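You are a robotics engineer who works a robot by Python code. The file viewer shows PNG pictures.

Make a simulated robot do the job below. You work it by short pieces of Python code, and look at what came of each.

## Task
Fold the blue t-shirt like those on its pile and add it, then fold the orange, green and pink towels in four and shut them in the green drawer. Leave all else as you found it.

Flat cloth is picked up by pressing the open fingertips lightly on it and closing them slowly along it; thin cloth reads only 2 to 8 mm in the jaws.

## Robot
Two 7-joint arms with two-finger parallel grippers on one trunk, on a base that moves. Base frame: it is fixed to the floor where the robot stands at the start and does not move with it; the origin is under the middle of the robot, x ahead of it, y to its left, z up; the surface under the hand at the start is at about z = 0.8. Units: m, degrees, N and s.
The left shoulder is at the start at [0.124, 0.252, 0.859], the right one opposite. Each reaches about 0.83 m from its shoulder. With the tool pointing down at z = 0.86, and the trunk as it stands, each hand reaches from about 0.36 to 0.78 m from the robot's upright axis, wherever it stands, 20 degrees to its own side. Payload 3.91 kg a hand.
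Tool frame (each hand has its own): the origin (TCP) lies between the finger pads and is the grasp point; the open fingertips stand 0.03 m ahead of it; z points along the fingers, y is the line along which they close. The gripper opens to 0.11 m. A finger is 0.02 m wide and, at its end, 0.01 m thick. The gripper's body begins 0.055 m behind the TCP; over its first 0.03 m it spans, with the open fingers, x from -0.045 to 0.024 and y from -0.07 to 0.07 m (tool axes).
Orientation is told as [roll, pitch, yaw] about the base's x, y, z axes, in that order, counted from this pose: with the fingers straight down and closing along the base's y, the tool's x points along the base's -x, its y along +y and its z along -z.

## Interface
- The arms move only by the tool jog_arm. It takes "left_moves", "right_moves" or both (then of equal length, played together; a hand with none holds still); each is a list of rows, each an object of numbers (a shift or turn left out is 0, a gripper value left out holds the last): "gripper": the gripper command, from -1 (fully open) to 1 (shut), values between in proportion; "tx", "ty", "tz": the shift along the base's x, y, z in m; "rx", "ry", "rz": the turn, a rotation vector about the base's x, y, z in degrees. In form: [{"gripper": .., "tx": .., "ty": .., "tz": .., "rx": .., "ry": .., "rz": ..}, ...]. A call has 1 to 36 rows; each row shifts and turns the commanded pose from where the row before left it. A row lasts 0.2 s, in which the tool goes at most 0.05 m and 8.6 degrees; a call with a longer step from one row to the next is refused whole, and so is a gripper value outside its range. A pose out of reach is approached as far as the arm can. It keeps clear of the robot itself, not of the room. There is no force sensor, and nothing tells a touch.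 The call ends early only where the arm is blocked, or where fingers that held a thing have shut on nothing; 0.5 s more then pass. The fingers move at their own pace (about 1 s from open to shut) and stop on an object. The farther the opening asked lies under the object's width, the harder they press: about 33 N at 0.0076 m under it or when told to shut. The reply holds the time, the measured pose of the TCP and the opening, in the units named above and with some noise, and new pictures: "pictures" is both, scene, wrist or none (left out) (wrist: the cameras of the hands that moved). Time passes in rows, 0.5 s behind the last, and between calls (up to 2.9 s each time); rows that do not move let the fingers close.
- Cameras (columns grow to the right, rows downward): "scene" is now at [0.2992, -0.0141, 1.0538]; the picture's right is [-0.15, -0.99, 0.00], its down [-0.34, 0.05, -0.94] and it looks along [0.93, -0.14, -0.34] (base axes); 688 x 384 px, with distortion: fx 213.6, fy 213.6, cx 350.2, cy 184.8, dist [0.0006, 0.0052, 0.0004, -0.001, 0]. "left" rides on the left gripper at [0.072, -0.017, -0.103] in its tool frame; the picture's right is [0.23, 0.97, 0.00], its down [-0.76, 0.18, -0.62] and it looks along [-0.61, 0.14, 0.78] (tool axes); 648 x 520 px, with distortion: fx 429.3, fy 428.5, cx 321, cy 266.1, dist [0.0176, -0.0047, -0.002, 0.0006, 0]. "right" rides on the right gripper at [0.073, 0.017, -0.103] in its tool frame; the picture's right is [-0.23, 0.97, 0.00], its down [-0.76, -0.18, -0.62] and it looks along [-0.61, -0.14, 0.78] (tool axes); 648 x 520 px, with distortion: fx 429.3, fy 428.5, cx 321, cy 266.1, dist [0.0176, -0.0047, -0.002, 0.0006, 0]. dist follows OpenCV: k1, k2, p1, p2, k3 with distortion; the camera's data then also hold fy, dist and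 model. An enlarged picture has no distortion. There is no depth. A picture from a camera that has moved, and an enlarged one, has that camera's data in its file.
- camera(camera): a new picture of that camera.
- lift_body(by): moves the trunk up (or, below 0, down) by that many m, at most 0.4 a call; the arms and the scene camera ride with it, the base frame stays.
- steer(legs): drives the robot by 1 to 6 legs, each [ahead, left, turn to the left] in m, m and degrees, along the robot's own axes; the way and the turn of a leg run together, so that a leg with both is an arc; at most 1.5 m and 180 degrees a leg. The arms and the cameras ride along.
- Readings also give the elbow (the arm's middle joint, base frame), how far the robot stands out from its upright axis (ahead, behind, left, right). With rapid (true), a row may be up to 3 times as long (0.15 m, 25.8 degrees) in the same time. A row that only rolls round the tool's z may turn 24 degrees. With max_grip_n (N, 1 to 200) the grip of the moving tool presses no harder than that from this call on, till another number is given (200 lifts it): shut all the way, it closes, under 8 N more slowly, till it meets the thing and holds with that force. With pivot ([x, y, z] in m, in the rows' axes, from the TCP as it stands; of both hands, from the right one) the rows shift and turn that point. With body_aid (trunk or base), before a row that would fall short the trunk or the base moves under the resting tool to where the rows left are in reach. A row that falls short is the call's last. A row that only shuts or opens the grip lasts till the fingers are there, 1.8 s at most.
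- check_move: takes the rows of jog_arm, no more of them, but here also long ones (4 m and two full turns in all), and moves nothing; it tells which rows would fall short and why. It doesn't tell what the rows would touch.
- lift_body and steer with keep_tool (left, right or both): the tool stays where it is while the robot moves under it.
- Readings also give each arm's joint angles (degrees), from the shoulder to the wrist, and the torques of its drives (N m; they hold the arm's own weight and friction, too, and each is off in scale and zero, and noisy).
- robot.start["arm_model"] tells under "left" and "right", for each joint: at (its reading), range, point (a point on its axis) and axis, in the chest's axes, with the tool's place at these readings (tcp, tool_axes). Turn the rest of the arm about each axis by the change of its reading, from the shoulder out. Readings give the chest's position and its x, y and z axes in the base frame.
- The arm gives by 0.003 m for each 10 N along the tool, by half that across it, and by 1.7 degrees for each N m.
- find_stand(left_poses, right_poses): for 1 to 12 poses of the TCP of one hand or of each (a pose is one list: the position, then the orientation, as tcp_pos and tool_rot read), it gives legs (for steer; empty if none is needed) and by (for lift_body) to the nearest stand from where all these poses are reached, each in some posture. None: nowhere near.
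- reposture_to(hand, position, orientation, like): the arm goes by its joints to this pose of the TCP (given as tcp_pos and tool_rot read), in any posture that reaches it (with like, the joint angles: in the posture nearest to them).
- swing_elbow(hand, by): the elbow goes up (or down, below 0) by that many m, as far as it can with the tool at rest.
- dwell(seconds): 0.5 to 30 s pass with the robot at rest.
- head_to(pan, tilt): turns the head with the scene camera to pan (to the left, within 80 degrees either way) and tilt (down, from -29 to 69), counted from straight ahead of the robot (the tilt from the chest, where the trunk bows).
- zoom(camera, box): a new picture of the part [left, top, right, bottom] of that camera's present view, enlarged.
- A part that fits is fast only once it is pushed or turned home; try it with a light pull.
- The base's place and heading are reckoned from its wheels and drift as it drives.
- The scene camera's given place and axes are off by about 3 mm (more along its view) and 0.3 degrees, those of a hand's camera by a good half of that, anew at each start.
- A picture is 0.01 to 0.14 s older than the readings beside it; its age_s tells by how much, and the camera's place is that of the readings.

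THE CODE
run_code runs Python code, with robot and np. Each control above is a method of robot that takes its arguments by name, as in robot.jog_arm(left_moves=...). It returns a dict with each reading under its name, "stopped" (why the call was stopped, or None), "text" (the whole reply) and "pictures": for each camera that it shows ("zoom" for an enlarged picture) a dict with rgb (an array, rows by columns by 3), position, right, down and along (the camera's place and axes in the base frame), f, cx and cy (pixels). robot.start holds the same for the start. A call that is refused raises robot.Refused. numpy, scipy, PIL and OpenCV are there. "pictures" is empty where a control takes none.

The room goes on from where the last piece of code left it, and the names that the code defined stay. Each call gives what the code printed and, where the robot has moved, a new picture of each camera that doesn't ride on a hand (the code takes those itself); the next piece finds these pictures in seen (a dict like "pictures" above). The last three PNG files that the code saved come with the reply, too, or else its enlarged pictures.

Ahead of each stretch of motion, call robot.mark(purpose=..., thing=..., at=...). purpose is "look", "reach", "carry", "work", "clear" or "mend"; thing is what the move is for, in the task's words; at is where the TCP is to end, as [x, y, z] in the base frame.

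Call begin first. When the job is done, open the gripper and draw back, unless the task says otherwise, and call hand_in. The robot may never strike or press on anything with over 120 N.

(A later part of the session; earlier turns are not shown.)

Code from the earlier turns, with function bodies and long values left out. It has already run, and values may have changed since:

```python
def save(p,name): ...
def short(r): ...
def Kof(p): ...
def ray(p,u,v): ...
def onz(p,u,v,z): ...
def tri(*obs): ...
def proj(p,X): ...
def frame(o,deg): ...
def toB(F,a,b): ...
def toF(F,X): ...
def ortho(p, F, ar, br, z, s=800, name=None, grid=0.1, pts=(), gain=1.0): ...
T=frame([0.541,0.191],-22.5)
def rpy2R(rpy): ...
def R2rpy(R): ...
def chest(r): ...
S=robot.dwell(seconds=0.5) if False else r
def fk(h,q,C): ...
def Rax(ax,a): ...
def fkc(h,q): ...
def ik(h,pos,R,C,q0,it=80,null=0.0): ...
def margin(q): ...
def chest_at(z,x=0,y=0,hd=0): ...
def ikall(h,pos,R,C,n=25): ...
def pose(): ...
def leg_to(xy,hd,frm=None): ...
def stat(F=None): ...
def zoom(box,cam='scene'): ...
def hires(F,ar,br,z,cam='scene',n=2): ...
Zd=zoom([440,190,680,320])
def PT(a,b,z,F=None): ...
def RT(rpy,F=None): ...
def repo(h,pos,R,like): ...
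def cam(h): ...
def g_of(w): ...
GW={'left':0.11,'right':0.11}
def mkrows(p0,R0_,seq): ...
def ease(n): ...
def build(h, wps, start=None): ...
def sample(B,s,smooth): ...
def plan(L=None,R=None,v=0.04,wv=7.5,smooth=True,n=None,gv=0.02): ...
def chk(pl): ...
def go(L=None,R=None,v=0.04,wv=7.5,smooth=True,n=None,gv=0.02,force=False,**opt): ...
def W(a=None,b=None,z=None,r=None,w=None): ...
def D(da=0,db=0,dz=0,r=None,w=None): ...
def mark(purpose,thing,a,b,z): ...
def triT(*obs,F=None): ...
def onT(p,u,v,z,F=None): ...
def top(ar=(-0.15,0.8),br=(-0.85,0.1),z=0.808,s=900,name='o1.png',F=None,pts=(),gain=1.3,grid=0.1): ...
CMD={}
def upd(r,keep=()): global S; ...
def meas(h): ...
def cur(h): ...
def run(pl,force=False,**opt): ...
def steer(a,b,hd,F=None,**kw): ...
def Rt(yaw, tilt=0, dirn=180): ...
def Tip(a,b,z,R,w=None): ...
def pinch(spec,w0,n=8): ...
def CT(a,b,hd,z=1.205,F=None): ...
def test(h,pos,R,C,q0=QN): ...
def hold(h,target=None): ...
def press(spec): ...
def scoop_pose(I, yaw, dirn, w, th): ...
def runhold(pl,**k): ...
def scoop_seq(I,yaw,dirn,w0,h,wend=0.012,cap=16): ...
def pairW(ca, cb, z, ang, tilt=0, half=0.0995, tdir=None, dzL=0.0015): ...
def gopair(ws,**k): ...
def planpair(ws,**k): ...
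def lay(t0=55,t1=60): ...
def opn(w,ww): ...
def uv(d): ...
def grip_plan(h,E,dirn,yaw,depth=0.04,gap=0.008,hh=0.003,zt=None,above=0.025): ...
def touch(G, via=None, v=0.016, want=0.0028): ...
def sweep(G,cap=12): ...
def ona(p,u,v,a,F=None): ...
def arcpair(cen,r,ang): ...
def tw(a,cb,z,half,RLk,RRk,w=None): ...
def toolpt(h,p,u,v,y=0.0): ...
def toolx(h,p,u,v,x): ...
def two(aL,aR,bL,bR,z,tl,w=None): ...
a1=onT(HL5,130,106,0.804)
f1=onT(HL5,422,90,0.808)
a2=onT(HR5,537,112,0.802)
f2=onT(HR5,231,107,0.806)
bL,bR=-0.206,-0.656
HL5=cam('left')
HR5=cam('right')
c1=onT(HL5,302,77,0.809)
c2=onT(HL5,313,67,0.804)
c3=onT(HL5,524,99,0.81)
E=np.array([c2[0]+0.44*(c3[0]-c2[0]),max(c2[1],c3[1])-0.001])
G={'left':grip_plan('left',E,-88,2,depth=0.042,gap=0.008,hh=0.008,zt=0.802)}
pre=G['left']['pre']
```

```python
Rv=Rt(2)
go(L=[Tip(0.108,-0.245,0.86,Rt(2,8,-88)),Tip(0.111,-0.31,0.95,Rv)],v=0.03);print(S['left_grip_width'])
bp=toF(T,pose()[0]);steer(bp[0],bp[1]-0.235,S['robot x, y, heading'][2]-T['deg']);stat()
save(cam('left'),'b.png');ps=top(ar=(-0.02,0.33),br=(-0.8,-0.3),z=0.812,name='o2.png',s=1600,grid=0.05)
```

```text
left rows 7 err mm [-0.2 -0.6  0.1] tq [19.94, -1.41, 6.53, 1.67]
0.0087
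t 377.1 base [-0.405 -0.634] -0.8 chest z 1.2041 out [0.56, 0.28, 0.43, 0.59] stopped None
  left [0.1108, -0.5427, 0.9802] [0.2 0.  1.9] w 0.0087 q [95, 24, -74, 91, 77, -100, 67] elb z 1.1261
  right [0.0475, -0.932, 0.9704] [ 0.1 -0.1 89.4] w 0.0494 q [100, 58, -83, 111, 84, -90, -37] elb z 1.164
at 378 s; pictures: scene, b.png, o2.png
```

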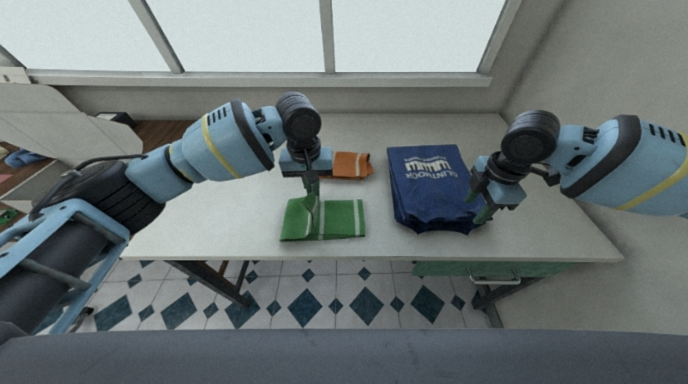

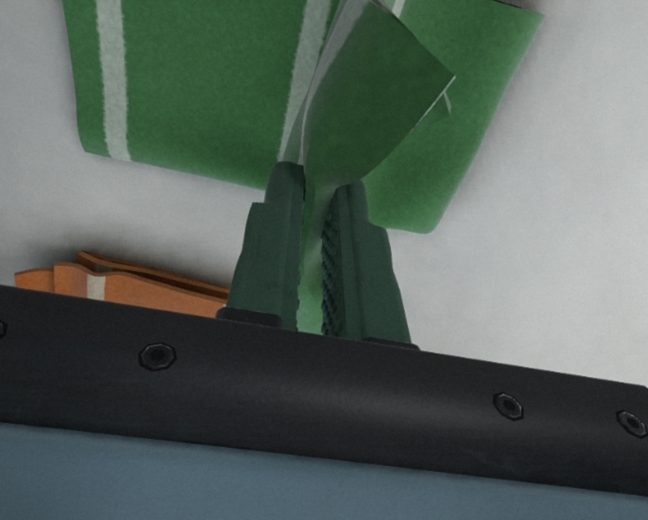

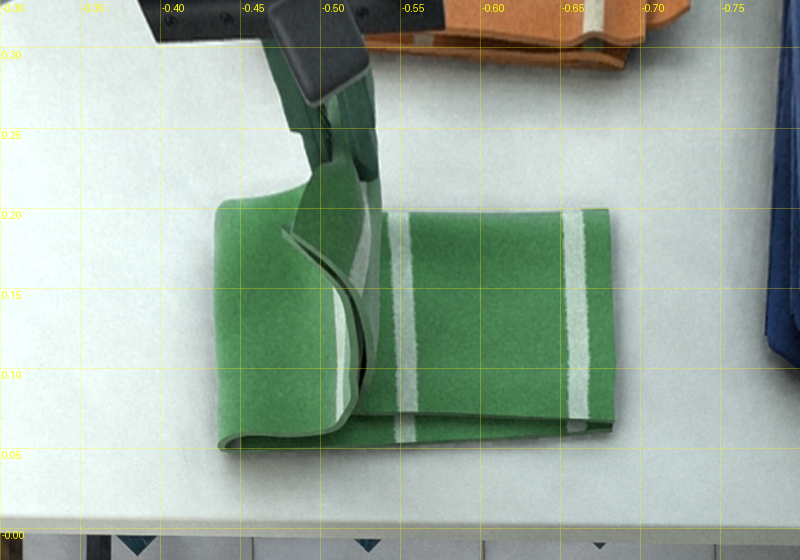

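```python
R5=Rt(2,24,92)
go(L=[Tip(0.114,-0.588,0.895,Rt(2,12,92)),Tip(0.117,-0.630,0.836,R5)],v=0.022)
ps=top(ar=(-0.02,0.33),br=(-0.8,-0.3),z=0.815,name='o1.png',s=1600,grid=0.05)
mark('clear','green towel',0.11,-0.66,0.92)
go(L=[Tip(0.117,-0.630,0.837,Rt(2,18,92),0.04),Tip(0.117,-0.655,0.832,Rt(2,6,92),0.05),Tip(0.117,-0.70,0.830,Rv,0.045),Tip(0.11,-0.67,0.90,Rv,0.05)],v=0.022,gv=0.012);stat()
ps=top(ar=(-0.02,0.33),br=(-0.8,-0.3),z=0.815,name='o2.png',s=1600,grid=0.05);HL6=cam('left');save(HL6,'left.png')
```

```text
left rows 8 err mm [-0.2 -0.4  0.2] tq [19.2, -3.35, 4.43, 2.16]
left rows 12 err mm [ 0.1  0.6 -0.8] tq [20.19, -3.22, 6.31, 2.47]
t 382.2 base [-0.405 -0.634] -0.7 chest z 1.2036 out [0.56, 0.28, 0.32, 0.59] stopped None
  left [0.1101, -0.6694, 0.9292] [ 0.  -0.1  1.9] w 0.0494 q [93, 4, -79, 73, 71, -94, 70] elb z 1.1051
  right [0.0476, -0.9317, 0.9705] [ 0.1 -0.1 89.4] w 0.0494 q [100, 58, -83, 111, 84, -90, -37] elb z 1.164
at 382 s; pictures: scene, o1.png, o2.png, left.png
```

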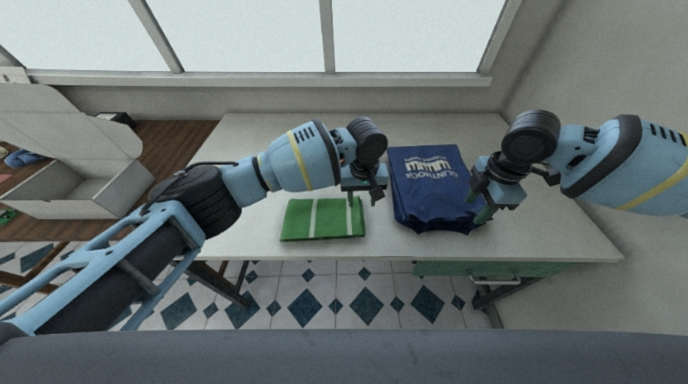

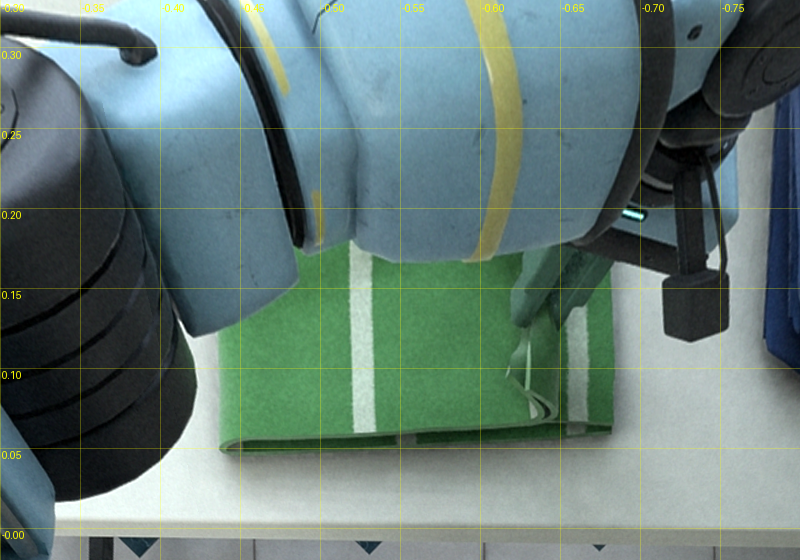

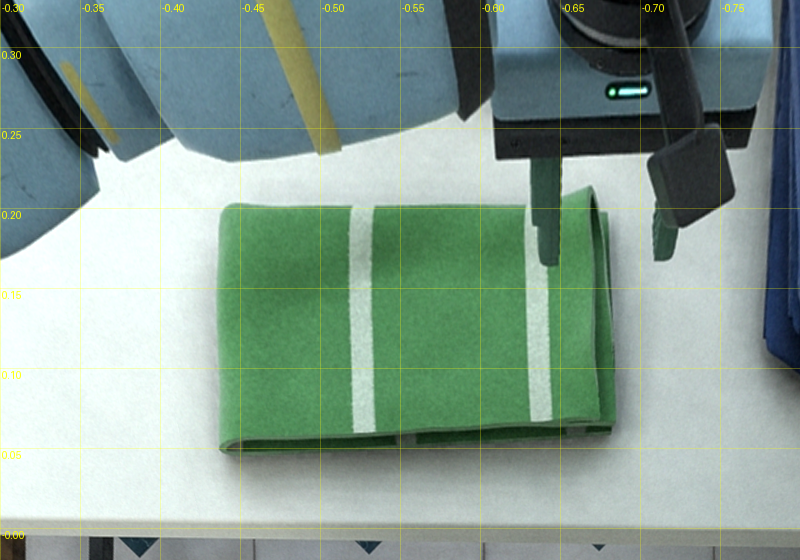

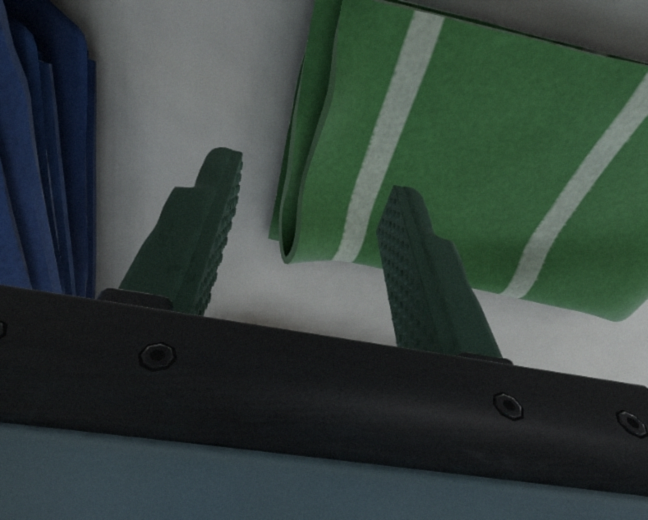

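```python
Zd2=zoom([400,240,600,330]);save(Zd2,'a.png');save(Zd,'b.png');HR7=cam('right');save(HR7,'right.png')
```

```text
at 382 s; pictures: a.png, b.png, right.png
```

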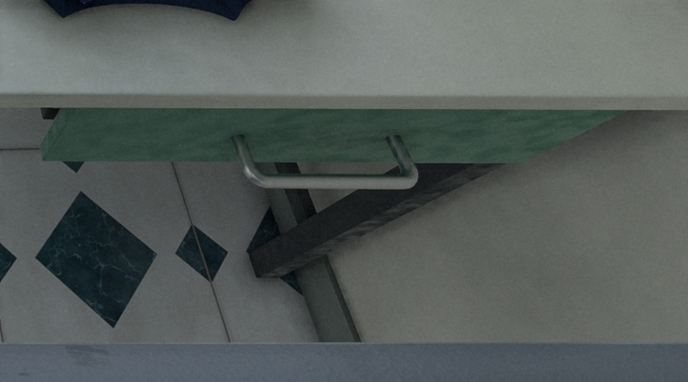

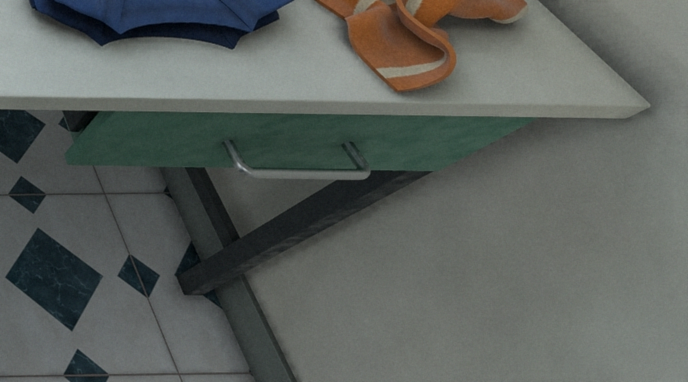

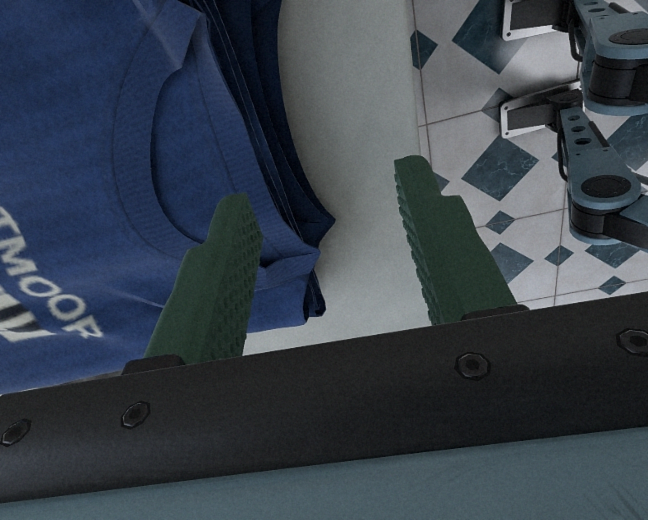

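```python
print('post L',triT((Zd2,238,141),(Zd,229,145)),'post R',triT((Zd2,394,141),(Zd,348,147)))
print('bar L',triT((Zd2,256,180),(Zd,245,171)),'bar R',triT((Zd2,411,179),(Zd,365,173)))
print('front low L',triT((Zd2,41,160),(Zd,65,164)),'low R',triT((Zd2,516,163),(Zd,431,171)))
print('table edge',onT(Zd2,100,95,0.803),onT(Zd2,650,98,0.803))
```

```text
post L ([0.0078, -1.0124, 0.6902], [0.0026, 0.0026]) post R ([0.0063, -1.1528, 0.6914], [0.0036, 0.0036])
bar L ([-0.0257, -1.0149, 0.69], [0.0032, 0.0032]) bar R ([-0.0282, -1.1476, 0.6952], [0.0033, 0.0033])
front low L ([0.0212, -0.853, 0.6076], [0.0024, 0.0024]) low R ([0.0092, -1.31, 0.6246], [0.0058, 0.0058])
table edge [ 0.002 -0.856] [-0.006 -1.29 ]
at 382 s; pictures: none, as the robot has not moved
```

```python
mark('reach','green drawer',-0.10,-1.075,0.745)
steer(-0.35,-0.585,-25);stat()
RH=Rt(90,58,0)
def TCPw(a,b,z,R,w=None): return W(a,b,z,R,w)
tz=np.array([np.sin(np.radians(58)),0,-np.cos(np.radians(58))])
bar=np.array([-0.027,-1.075,0.692])
pre=bar-0.075*tz
pl=plan(R=[W(-0.13,-1.07,0.90,Rt(85,25,0),0.04),TCPw(*pre,RH,0.032)],L=[W(0.16,-0.68,0.98),W(0.16,-0.50,1.0,[0,0,-45],0.05)],v=0.035);print(chk(pl))
print(chk(plan(R=[W(-0.13,-1.07,0.90,Rt(85,25,0),0.04),TCPw(*pre,RH,0.032),TCPw(*(bar-0.008*tz),RH),D(-0.32,0,0)],v=0.04)))
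```

```text
t 384.0 base [-0.348 -0.592] -24.9 chest z 1.2036 out [0.56, 0.28, 0.32, 0.59] stopped None
  left [0.1028, -0.8314, 0.9294] [  0.1  -0.1 -22.6] w 0.0494 q [93, 3, -79, 73, 71, -94, 70] elb z 1.1051
  right [-0.0627, -1.0437, 0.9706] [ 0.1 -0.1 65. ] w 0.0494 q [100, 58, -83, 111, 84, -90, -37] elb z 1.1639
every row is in reach
every row is in reach
at 384 s; pictures: scene
```

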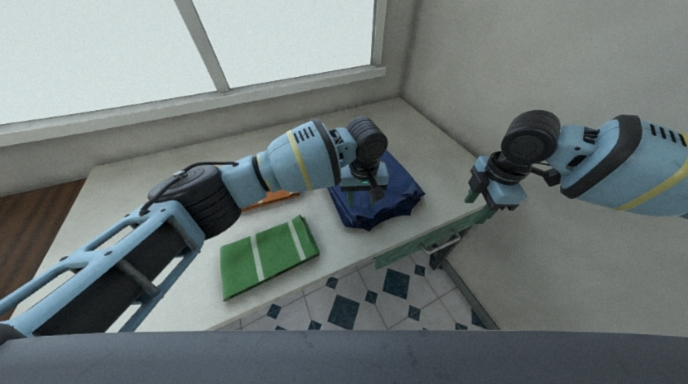

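```python
run(pl);stat();HR7=cam('right');save(HR7,'right.png');Zd3=zoom([360,190,520,290]);save(Zd3,'a.png')
```

```text
left rows 12 err mm [ 0.6 -0.6 -0.4] tq [13.99, 1.67, 6.59, 1.47]
right rows 12 err mm [-0.1 -0.7 -0. ] tq [9.85, 7.32, 6.96, 5.3]
t 386.8 base [-0.348 -0.591] -25.0 chest z 1.2042 out [0.48, 0.28, 0.6, 0.61] stopped None
  left [0.1606, -0.5006, 0.9996] [ -0.2   0.1 -45. ] w 0.0494 q [91, 61, -68, 118, 84, -98, 36] elb z 1.147
  right [-0.0908, -1.0757, 0.7317] [-58.2   0.   90. ] w 0.0324 q [27, 61, -53, 97, -48, -10, 12] elb z 1.0178
at 387 s; pictures: scene, right.png, a.png
```

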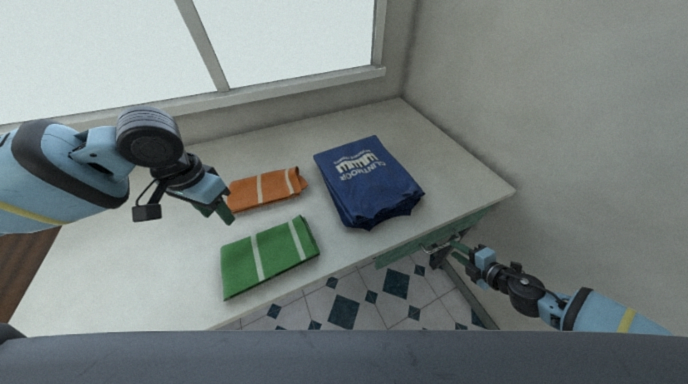

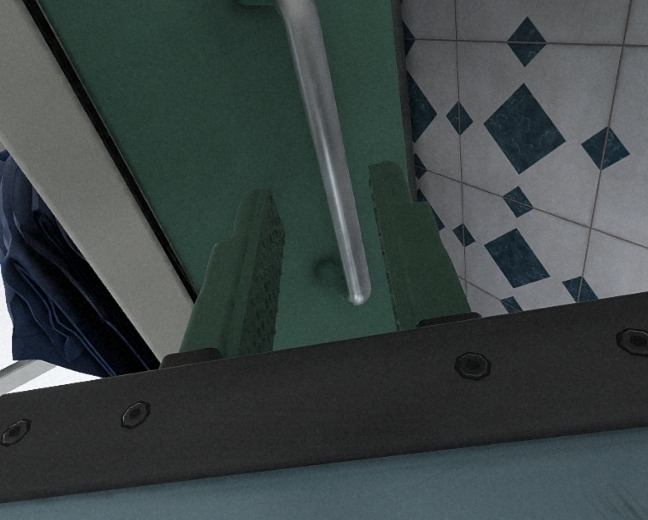

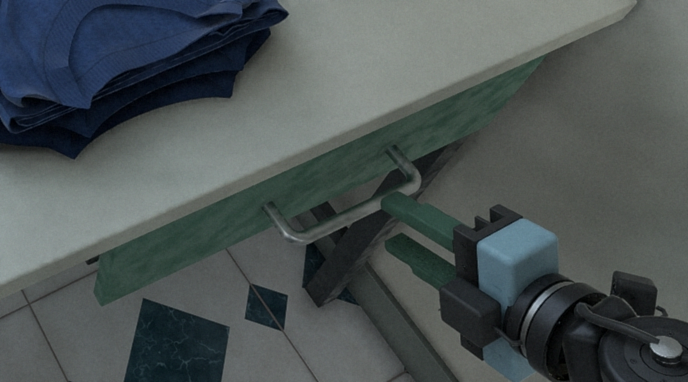

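```python
print('left end',triT((HR7,358,296),(Zd3,297,235)),'right end',triT((HR7,297,4),(Zd3,413,186)),'post L foot',triT((HR7,327,272),(Zd3,269,206)),'post R foot',triT((HR7,245,0),(Zd3,393,151)))
P,R=meas('right')
for X in (tri((HR7,358,296),(Zd3,297,235))[0],tri((HR7,297,4),(Zd3,413,186))[0]): print(R.T@(X-P))
```

```text
left end ([-0.0418, -1.0094, 0.7063], [0.0087, 0.0087]) right end ([-0.0446, -1.1349, 0.7028], [0.0068, 0.0068]) post L foot ([-0.009, -1.0046, 0.7051], [0.0085, 0.0085]) post R foot ([-0.0112, -1.1388, 0.7071], [0.0085, 0.0085])
[-0.066 -0.004  0.055]
[0.059 0.    0.054]
at 387 s; pictures: none, as the robot has not moved
```

```python
P,R=meas('right')
def rt(u,v):
    o,Dd=ray(HR7,u,v);return R.T@(o-P),R.T@Dd
o,d1=rt(358,296);_,d2=rt(297,4)
for Lb in (0.128,0.135,0.14):
    dz=Lb/(d2[0]/d2[2]-d1[0]/d1[2]);X1=o+d1*dz/d1[2];X2=o+d2*dz/d2[2];m=P+R@((X1+X2)/2);print(Lb,X1,X2,toF(T,m),m[2])
```

```text
0.128 [-0.073  0.002  0.055] [0.055 0.005 0.055] [-0.046 -1.066] 0.6997066397350831
0.135 [-0.081  0.001  0.063] [0.054 0.004 0.063] [-0.038 -1.062] 0.6957640340955954
0.14 [-0.087  0.001  0.07 ] [0.053 0.004 0.07 ] [-0.033 -1.058] 0.6929478872102471
at 387 s; pictures: none, as the robot has not moved
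```

```python
Pn=P+R@np.array([0,0.003,0.049]);x=toF(T,Pn)
mark('reach','green drawer',x[0],x[1],Pn[2])
go(R=[W(x[0],x[1],Pn[2],None,0.028)],v=0.014);HR8=cam('right');save(HR8,'a.png')
upd(robot.jog_arm(right_moves=[dict(gripper=1.0)]));GW['right']=0;stat();print(S['right_joint torques']);save(cam('right'),'right.png')
```

```text
right rows 5 err mm [-0.   1.3 -0.2] tq [10.43, 6.27, 7.63, 5.12]
t 388.7 base [-0.348 -0.591] -25.0 chest z 1.2038 out [0.52, 0.28, 0.6, 0.58] stopped None
  left [0.1602, -0.5006, 0.9997] [ -0.1   0.2 -45. ] w 0.0494 q [91, 61, -68, 118, 84, -99, 36] elb z 1.1459
  right [-0.0503, -1.0751, 0.7041] [-58.3  -0.3  90. ] w 0.0118 q [33, 53, -56, 88, -47, -7, 10] elb z 0.9861
[10.23, 5.75, 5.45, 4.08, -0.2, -0.09, -0.15]
at 389 s; pictures: scene, a.png, right.png
```

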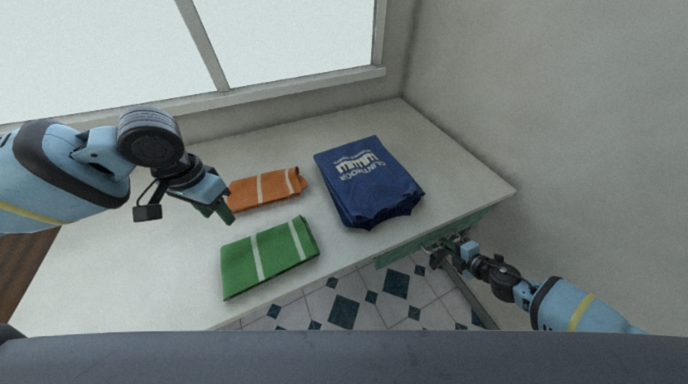

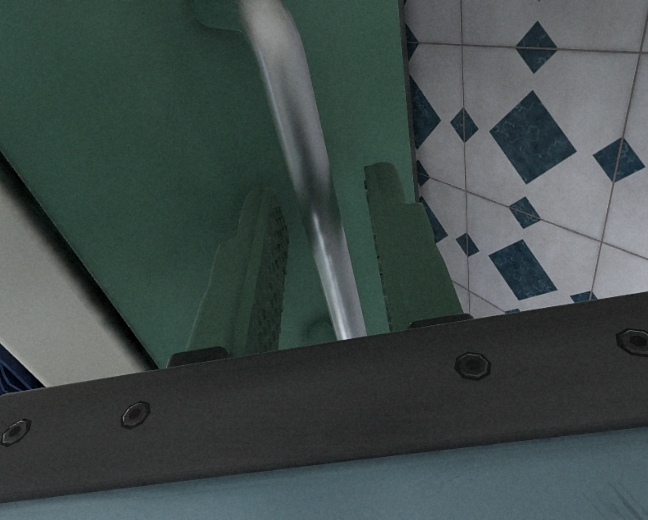

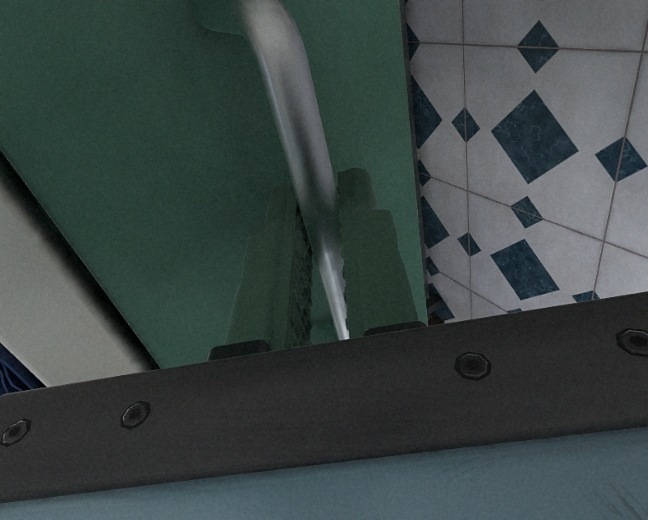

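```python
p=cam('scene');e1=onT(p,215,329,0.803);e2=onT(p,516,190,0.803);ang=np.degrees(np.arctan2(e1[0]-e2[0],e1[1]-e2[1]));print(e1,e2,ang)
pd=uv(180-0.6)
mark('work','green drawer',-0.30,-1.072,0.704)
go(R=[D(*(pd*0.07),0)],v=0.014);stat();save(cam('right'),'right.png')
```

```text
[-0.002 -0.417] [-0.009 -1.392] 0.4232298239047436
right rows 7 err mm [ 6.2 -0.3  0.3] tq [-0.3, 8.72, 3.85, 2.86]
t 390.5 base [-0.348 -0.591] -24.9 chest z 1.2039 out [0.47, 0.28, 0.6, 0.59] stopped None
  left [0.1611, -0.4999, 0.999] [ -0.1   0.2 -44.9] w 0.0494 q [91, 61, -68, 118, 84, -99, 36] elb z 1.1471
  right [-0.1141, -1.0747, 0.7044] [-58.7  -0.5  89.8] w 0.0117 q [12, 53, -34, 94, -56, -2, 10] elb z 0.9829
at 391 s; pictures: scene, right.png
```

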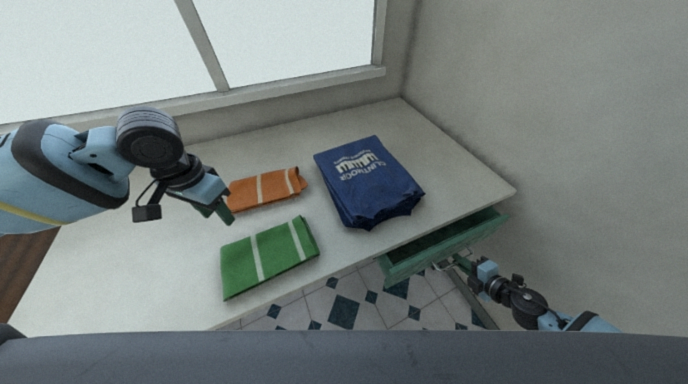

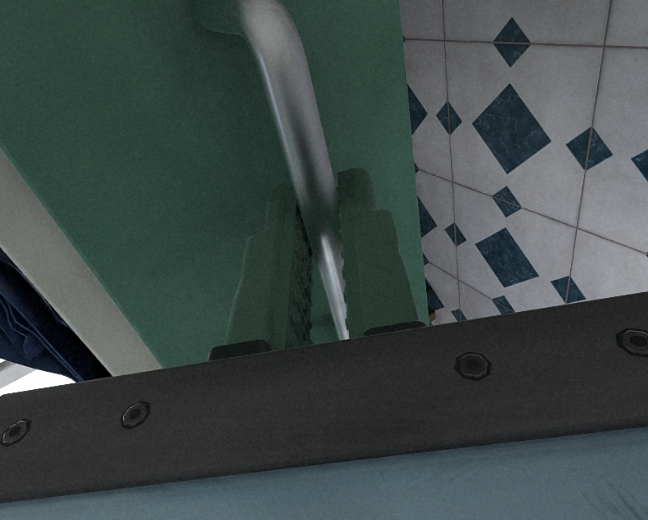

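```python
go(R=[D(*(pd*0.165),0)],v=0.018);stat();save(cam('right'),'right.png');save(zoom([360,190,600,330]),'a.png')
```

```text
right rows 11 err mm [-0.1  0.   0.7] tq [-12.67, 4.35, 4.15, 1.01]
t 393.2 base [-0.348 -0.591] -25.0 chest z 1.2039 out [0.47, 0.28, 0.6, 0.55] stopped None
  left [0.161, -0.5, 0.999] [ -0.1   0.2 -44.9] w 0.0494 q [91, 61, -68, 118, 84, -99, 36] elb z 1.147
  right [-0.2793, -1.0729, 0.7051] [-58.7  -0.4  89.7] w 0.0117 q [-26, 37, 9, 99, -55, 23, -11] elb z 0.9899
at 393 s; pictures: scene, right.png, a.png
```

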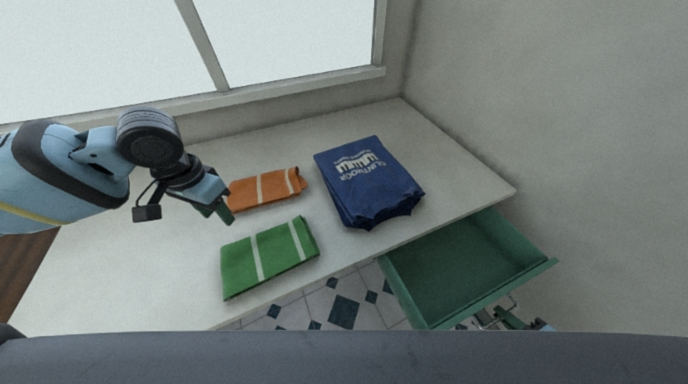

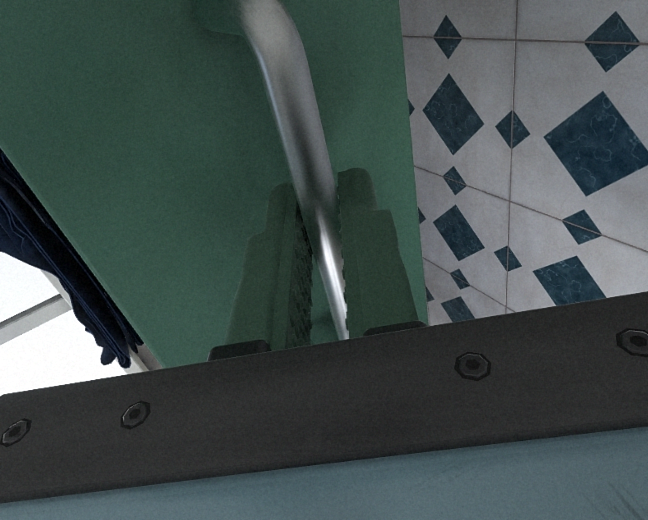

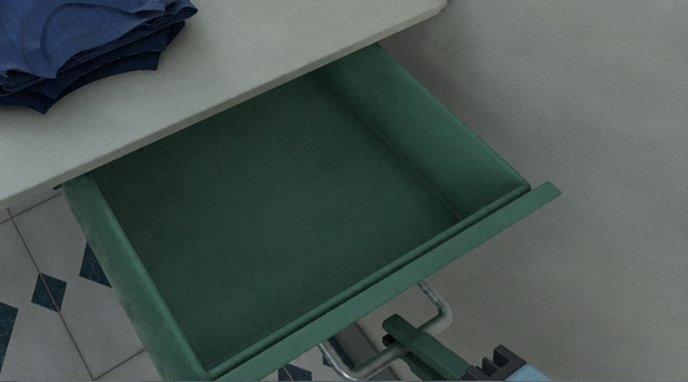

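```python
for i in range(2):
    p0=np.array(S['right_tcp_pos']);go(R=[D(*(pd*0.027),0)],v=0.008)
    mv=np.linalg.norm(np.array(S['right_tcp_pos'])-p0);print(mv)
    if mv<0.024: break
stat();Zd4=zoom([360,190,600,330]);save(Zd4,'a.png')
```

```text
right rows 5 err mm [0.9 0.  0.1] tq [-13.36, 3.93, 5.25, -0.07]
0.02611704424317577
right rows 5 err mm [-0.7  0.   0. ] tq [-13.21, 3.73, 5.29, -0.61]
0.027731931054291913
t 396.1 base [-0.348 -0.591] -25.0 chest z 1.2039 out [0.47, 0.28, 0.6, 0.57] stopped None
  left [0.1609, -0.4998, 0.9991] [ -0.1   0.2 -44.9] w 0.0494 q [91, 61, -68, 118, 84, -99, 36] elb z 1.147
  right [-0.3331, -1.0723, 0.7052] [-58.7  -0.5  89.9] w 0.0117 q [-32, 32, 16, 98, -51, 31, -18] elb z 1.0011
at 396 s; pictures: scene, a.png
```

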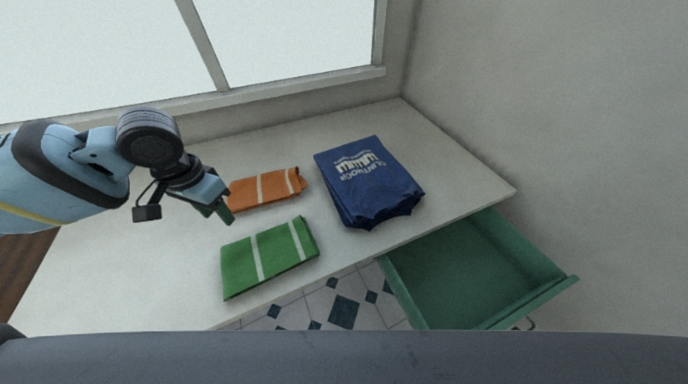

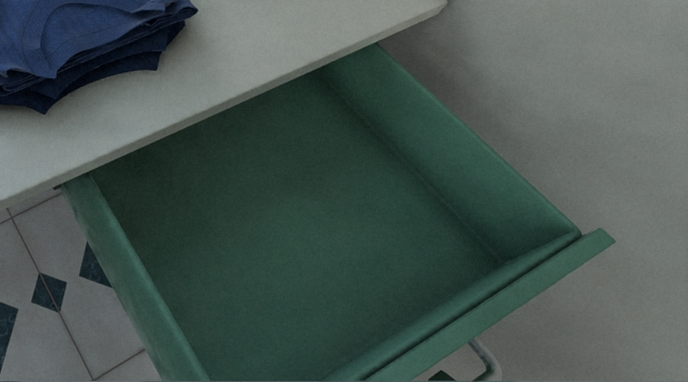

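```python
mark('clear','green drawer',-0.33,-1.07,0.88)
go(R=[D(0.005,0,0,w=0.032),D(-0.045,0,0.03),W(-0.37,-1.08,0.82,Rt(80,38,0)),W(-0.28,-1.09,0.93,Rt(55,12,0),0.05)],v=0.03,gv=0.012);stat()
HR9=cam('right');save(HR9,'right.png');Zd4=zoom([360,190,600,330]);save(Zd4,'a.png')
```

```text
right rows 14 err mm [-6.4  0.  -1.3] tq [2.48, 3.95, 7.73, 2.88]
t 400.0 base [-0.348 -0.591] -25.0 chest z 1.2032 out [0.47, 0.28, 0.6, 0.64] stopped None
  left [0.1599, -0.5001, 0.9997] [ -0.1   0.2 -45. ] w 0.0494 q [91, 61, -68, 118, 84, -99, 36] elb z 1.1459
  right [-0.2864, -1.09, 0.9287] [-9.5 -6.5 56. ] w 0.0485 q [-38, 64, 48, 139, -108, 80, 127] elb z 1.1139
at 400 s; pictures: scene, right.png, a.png
```

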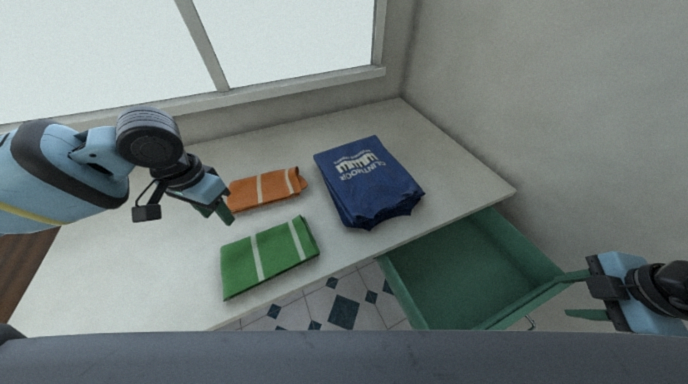

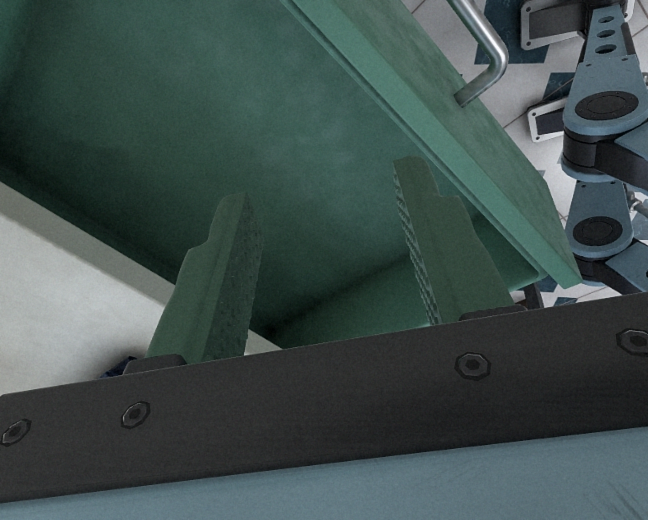

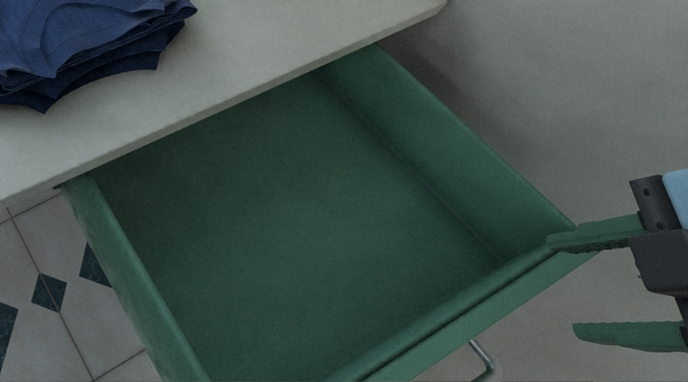

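```python
for z in (0.745,0.755,0.765): print(z,'top NR',onT(Zd4,575,232,z),'top far R',onT(Zd4,380,45,z),'left in',onT(Zd4,92,175,z),onT(Zd4,205,375,z),'left out',onT(Zd4,62,188,z),'| hand: left in',onT(HR9,430,326,z),onT(HR9,535,280,z))
for z in (0.62,0.63,0.64,0.65): print(z,'floor NR',onT(Zd4,503,262,z),'R edge',onT(Zd4,330,90,z),'| hand: back L',onT(HR9,272,335,z),'L edge',onT(HR9,410,255,z),'back R',onT(HR9,0,140,z),'R edge',onT(HR9,40,5,z))
```

```text
0.745 top NR [-0.267 -1.302] top far R [-0.006 -1.318] left in [ 0.003 -0.876] [-0.202 -0.869] left out [ 0.004 -0.839] | hand: left in [-0.135 -0.832] [-0.249 -0.833]
0.755 top NR [-0.266 -1.292] top far R [-0.009 -1.307] left in [-0.001 -0.873] [-0.202 -0.866] left out [ 0.001 -0.836] | hand: left in [-0.143 -0.844] [-0.253 -0.844]
0.765 top NR [-0.265 -1.282] top far R [-0.012 -1.297] left in [-0.004 -0.869] [-0.202 -0.862] left out [-0.003 -0.833] | hand: left in [-0.151 -0.855] [-0.257 -0.855]
0.62 floor NR [-0.264 -1.315] R edge [ 0.006 -1.313] | hand: back L [ 0.194 -0.83 ] L edge [-0.107 -0.83 ] back R [ 0.131 -1.283] R edge [-0.061 -1.286]
0.63 floor NR [-0.263 -1.306] R edge [ 0.003 -1.304] | hand: back L [ 0.18  -0.838] L edge [-0.113 -0.838] back R [ 0.119 -1.279] R edge [-0.069 -1.282]
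0.64 floor NR [-0.262 -1.297] R edge [-0.    -1.296] | hand: back L [ 0.166 -0.846] L edge [-0.12  -0.846] back R [ 0.107 -1.276] R edge [-0.076 -1.279]
0.65 floor NR [-0.262 -1.289] R edge [-0.003 -1.287] | hand: back L [ 0.152 -0.853] L edge [-0.126 -0.854] back R [ 0.094 -1.272] R edge [-0.084 -1.275]
at 400 s; pictures: none, as the robot has not moved
```

```python
mark('reach','green towel',0.125,-0.67,0.89)
pl=plan(R=[W(-0.10,-0.93,0.99,[0,0,120],0.055),W(0.08,-0.70,0.96,[0,0,172]),W(0.122,-0.665,0.89,[0,0,182])],L=[W(0.14,-0.42,1.0),W(0.12,-0.34,1.0,[0,0,-30]),W(0.12,-0.30,1.0,[0,0,-25])],v=0.04);print(chk(pl));run(pl);stat()
HR9=cam('right');save(HR9,'right.png');_=ortho([HR9],T,(0.02,0.24),(-0.78,-0.56),0.812,s=2500,name='b.png',gain=1.6,grid=0.02)
```

```text
right hand would fall short: row 12, 13, 14, 15, 16, 17, 18, 19, 20 (row 12: joint 1, 2 at its end (1 is at the shoulder); short by 0.011 m and 2.0 degrees; another posture of the arm reaches the last pose; with body_aid the robot looks for a place from which the rows are in reach)
NOT RUN: right hand would fall short: row 12, 13, 14, 15, 16, 17, 18, 19, 20 (row 12: joint 1, 2 at its end (1 is at the shoulder); short by 0.011 m and 2.0 degrees; another posture of the arm reaches the last pose; with body_aid the robot looks for a place from which the rows are in reach)
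Traceback (most recent call last):
  File "code132", line 3, in <module>
    pl=plan(R=[W(-0.10,-0.93,0.99,[0,0,120],0.055),W(0.08,-0.70,0.96,[0,0,172]),W(0.122,-0.665,0.89,[0,0,182])],L=[W(0.14,-0.42,1.0),W(0.12,-0.34,1.0,[0,0,-30]),W(0.12,-0.30,1.0,[0,0,-25])],v=0.04);print(chk(pl));run(pl);stat()
                                                                                                                                                                                                                     ~~~^^^^
  File "code26", line 12, in run
    print('NOT RUN:',t);raise RuntimeError('short')
                        ^^^^^^^^^^^^^^^^^^^^^^^^^^^
RuntimeError: short
at 400 s; pictures: scene
```

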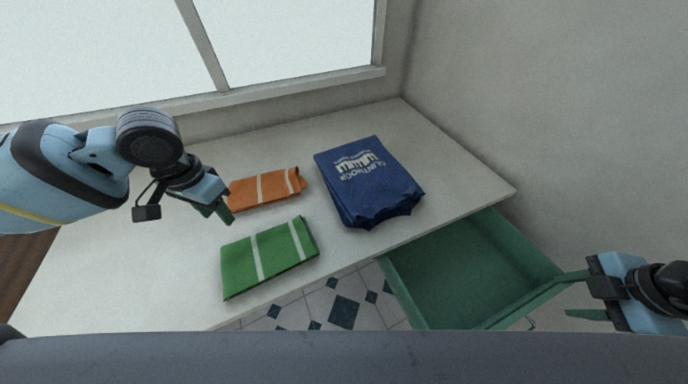

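```python
C=chest(S);q0=np.array(S['right_joint angles'])
def preview(h,q0,q1,n=9):
    for s in np.linspace(0,1,n):
        q=q0+(q1-q0)*s;p,R,pts=fk(h,q,C);tip=p+0.03*R[:,2];cm=p+R@np.array([0.073,0,-0.103])
        print('%.2f tip'%s,toF(T,tip),round(tip[2],3),'cam z',round(cm[2],3),'elbow',toF(T,pts[3]),round(pts[3][2],2))
for yaw,like in ((2,[95,30,-85,80,80,-90,55]),(182,[95,30,-85,80,-100,90,50])):
    q1,e=ik('right',PT(0.09,-0.69,1.0),RT([0,0,yaw]),C,like,null=0.02);print(yaw,q1,e);preview('right',q0,q1)
```

```text
2 [106.067  -2.445 -86.327  81.291  85.486 -93.188  56.227] 9.587408456718605e-09
0.00 tip [-0.281 -1.09 ] 0.9 cam z 1.022 elbow [-0.633 -1.073] 1.11
0.12 tip [-0.175 -1.02 ] 0.929 cam z 0.961 elbow [-0.62  -1.052] 1.05
0.25 tip [-0.076 -1.014] 1.012 cam z 0.947 elbow [-0.572 -1.037] 0.98
0.38 tip [ 0.01  -1.046] 1.067 cam z 0.959 elbow [-0.494 -1.029] 0.94
0.50 tip [ 0.112 -1.036] 1.064 cam z 0.979 elbow [-0.396 -1.023] 0.92
0.62 tip [ 0.209 -0.931] 1.04 cam z 1.006 elbow [-0.293 -1.015] 0.94
0.75 tip [ 0.233 -0.777] 1.01 cam z 1.034 elbow [-0.202 -0.999] 1.0
0.88 tip [ 0.175 -0.68 ] 0.975 cam z 1.06 elbow [-0.134 -0.973] 1.08
1.00 tip [ 0.09 -0.69] 0.97 cam z 1.103 elbow [-0.097 -0.935] 1.18
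182 [106.322  -2.43  -86.634  81.291 -94.212  92.913  56.248] 9.144251876911238e-09
0.00 tip [-0.281 -1.09 ] 0.9 cam z 1.022 elbow [-0.633 -1.073] 1.11
0.12 tip [-0.257 -1.073] 0.862 cam z 0.967 elbow [-0.62  -1.052] 1.05
0.25 tip [-0.198 -1.028] 0.834 cam z 0.913 elbow [-0.572 -1.037] 0.98
0.38 tip [-0.117 -0.959] 0.831 cam z 0.886 elbow [-0.494 -1.029] 0.94
0.50 tip [-0.038 -0.875] 0.858 cam z 0.899 elbow [-0.396 -1.023] 0.92
0.62 tip [ 0.018 -0.788] 0.899 cam z 0.948 elbow [-0.293 -1.015] 0.94
0.75 tip [ 0.046 -0.717] 0.933 cam z 1.011 elbow [-0.201 -1.   ] 1.0
0.88 tip [ 0.064 -0.68 ] 0.952 cam z 1.064 elbow [-0.133 -0.973] 1.08
1.00 tip [ 0.09 -0.69] 0.97 cam z 1.103 elbow [-0.097 -0.935] 1.18
at 400 s; pictures: none, as the robot has not moved
```

```python
q1,e=ik('right',PT(0.10,-0.72,1.0),RT([0,0,2]),C,[95,30,-85,80,80,-90,55],null=0.02)
repo('right',PT(0.10,-0.72,1.0),RT([0,0,2]),q1);CMD.clear();stat()
go(R=[W(0.122,-0.668,0.89,[0,0,2],0.056)],L=[W(0.12,-0.32,1.0,[0,0,-35])],v=0.04);stat()
HR9=cam('right');save(HR9,'right.png');_=ortho([HR9],T,(0.02,0.24),(-0.78,-0.56),0.812,s=2500,name='b.png',gain=1.6,grid=0.02)
```

```text
t 406.6 base [-0.348 -0.591] -25.0 chest z 1.2038 out [0.51, 0.28, 0.6, 0.31] stopped None
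  left [0.1602, -0.5001, 0.9994] [ -0.1   0.2 -44.9] w 0.0494 q [91, 61, -68, 118, 84, -99, 36] elb z 1.147
  right [0.1002, -0.7201, 0.9999] [-0.  -0.1  1.8] w 0.0485 q [106, 1, -87, 81, 86, -93, 53] elb z 1.1779
left rows 6 err mm [ 0.5  0.3 -0.1] tq [5.58, 5.71, 6.02, 0.39]
right rows 6 err mm [-0.3  0.3  0.1] tq [23.05, -2.04, 8.58, 2.53]
t 408.3 base [-0.348 -0.591] -25.0 chest z 1.2038 out [0.51, 0.28, 0.65, 0.32] stopped None
  left [0.1205, -0.3197, 0.9999] [  0.1  -0.4 -34.9] w 0.0494 q [83, 97, -66, 130, 90, -85, 24] elb z 1.2149
  right [0.1217, -0.6677, 0.8901] [0.1 0.1 2.4] w 0.0545 q [96, -11, -92, 64, 78, -84, 48] elb z 1.118
at 408 s; pictures: scene, right.png, b.png
```

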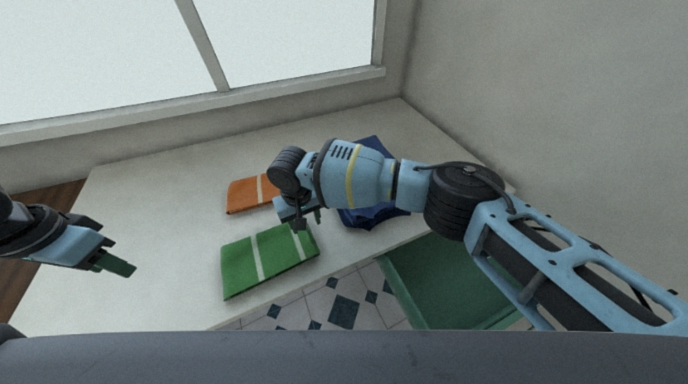

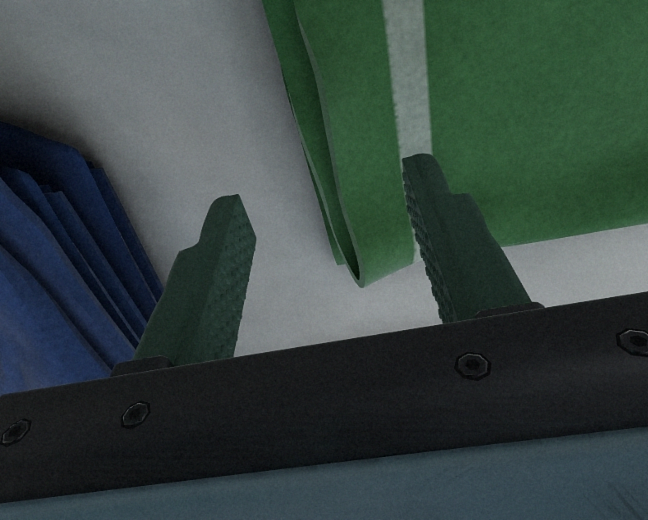

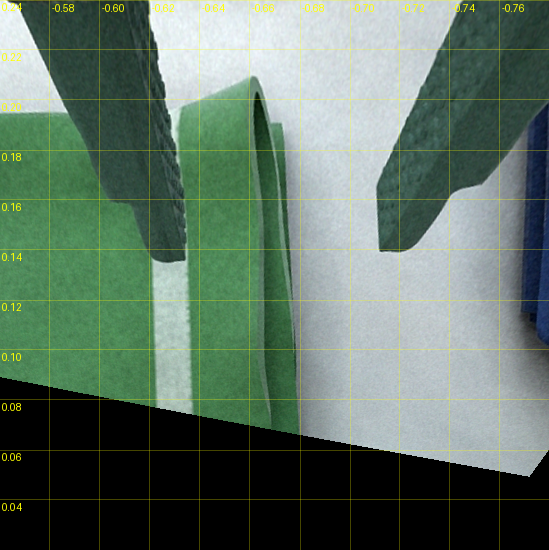

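```python
G={'right':grip_plan('right',(0.116,-0.678),93,3,depth=0.05,gap=0.008,hh=0.015,zt=0.7985,above=0.03)}
print(touch(G));save(cam('right'),'a.png')
mark('carry','green towel',-0.12,-1.05,0.70)
sweep(G,cap=25);print(S['right_grip_width']);save(cam('right'),'b.png')
go(R=[Tip(0.114,-0.62,0.87,Rt(3,15,93))],v=0.02);stat();save(cam('right'),'c.png')
```

```text
right rows 5 err mm [0.2 0.1 3.8] tq [18.2, -1.98, 4.94, 1.85]
{'right': np.float64(0.0038)}
right rows 11 err mm [0.6 0.6 4. ] tq [18.43, -2.1, 4.43, 1.86]
0.0118
right rows 5 err mm [-0.1  0.2  0.3] tq [22.3, -2.03, 9.13, 3.0]
t 413.7 base [-0.348 -0.591] -25.0 chest z 1.2038 out [0.51, 0.28, 0.65, 0.31] stopped None
  left [0.1202, -0.3199, 1.0004] [  0.1  -0.4 -34.9] w 0.0494 q [83, 97, -66, 130, 90, -85, 24] elb z 1.215
  right [0.1143, -0.6275, 0.8993] [15.  -0.3  2.6] w 0.0096 q [93, -8, -88, 68, 83, -77, 47] elb z 1.1028
at 414 s; pictures: scene, a.png, b.png, c.png
```

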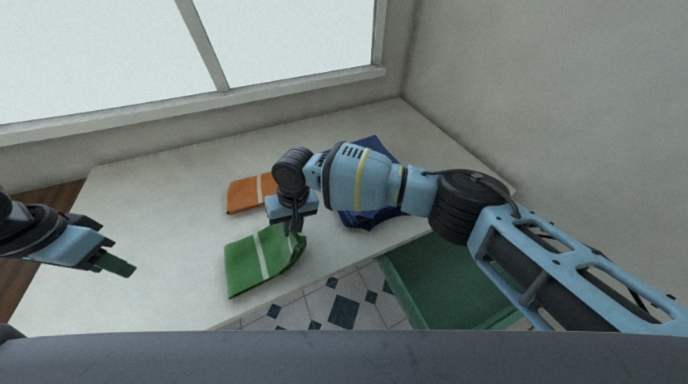

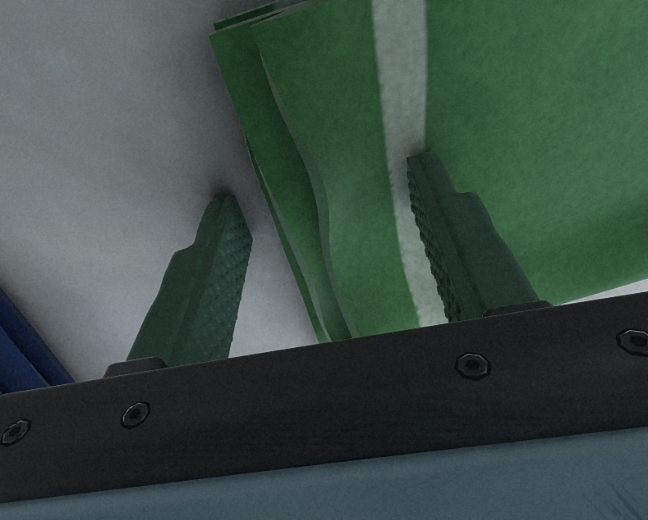

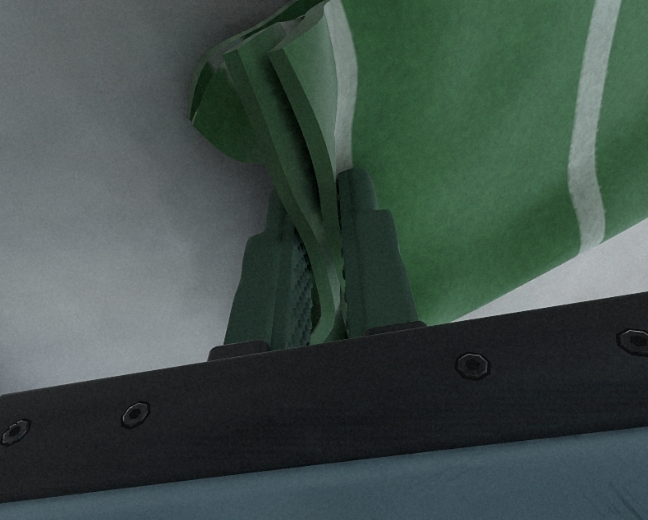

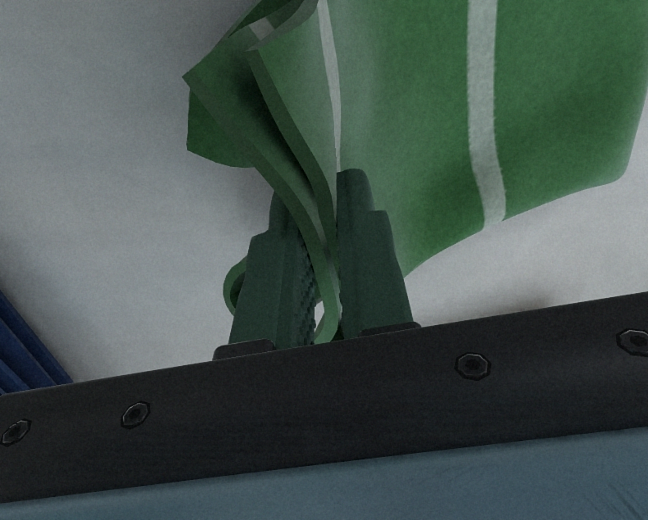

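```python
save(zoom([220,205,340,305]),'a.png');save(cam('left'),'left.png');print(robot.camera(camera='right')['text'][:300])
```

```text
taken
at 414 s; pictures: a.png, left.png
```

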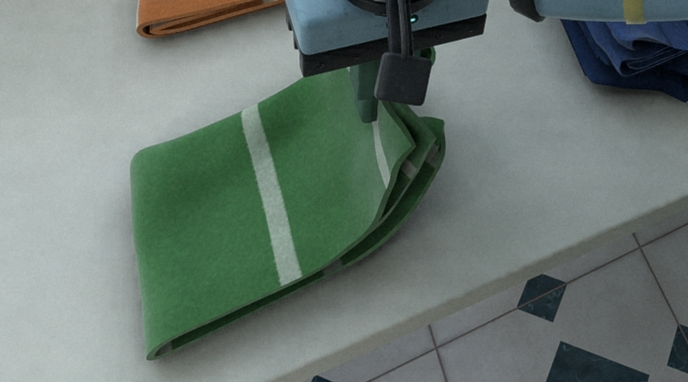

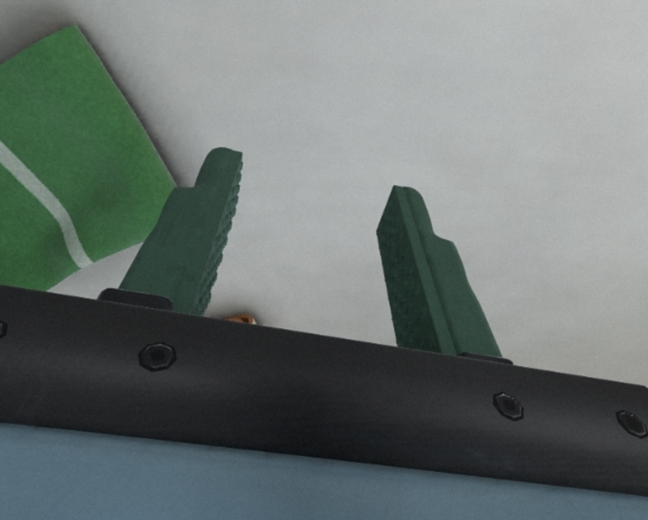

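```python
go(R=[Tip(0.10,-0.60,0.97,Rt(3,6,93)),Tip(0.06,-0.62,1.06,Rt(1))],v=0.03);stat()
save(zoom([200,130,400,300]),'a.png');save(cam('right'),'c.png')
```

```text
right rows 8 err mm [-0.1  0.1  0.8] tq [21.02, 0.57, 9.64, -0.25]
t 416.4 base [-0.348 -0.591] -25.0 chest z 1.205 out [0.45, 0.28, 0.65, 0.32] stopped None
  left [0.1201, -0.3198, 1.0006] [  0.1  -0.4 -34.9] w 0.0494 q [83, 97, -66, 130, 90, -85, 24] elb z 1.2161
  right [0.0599, -0.6199, 1.0908] [0.  0.4 1.2] w 0.0096 q [115, -11, -81, 80, 94, -99, 65] elb z 1.2318
at 417 s; pictures: scene, a.png, c.png
```

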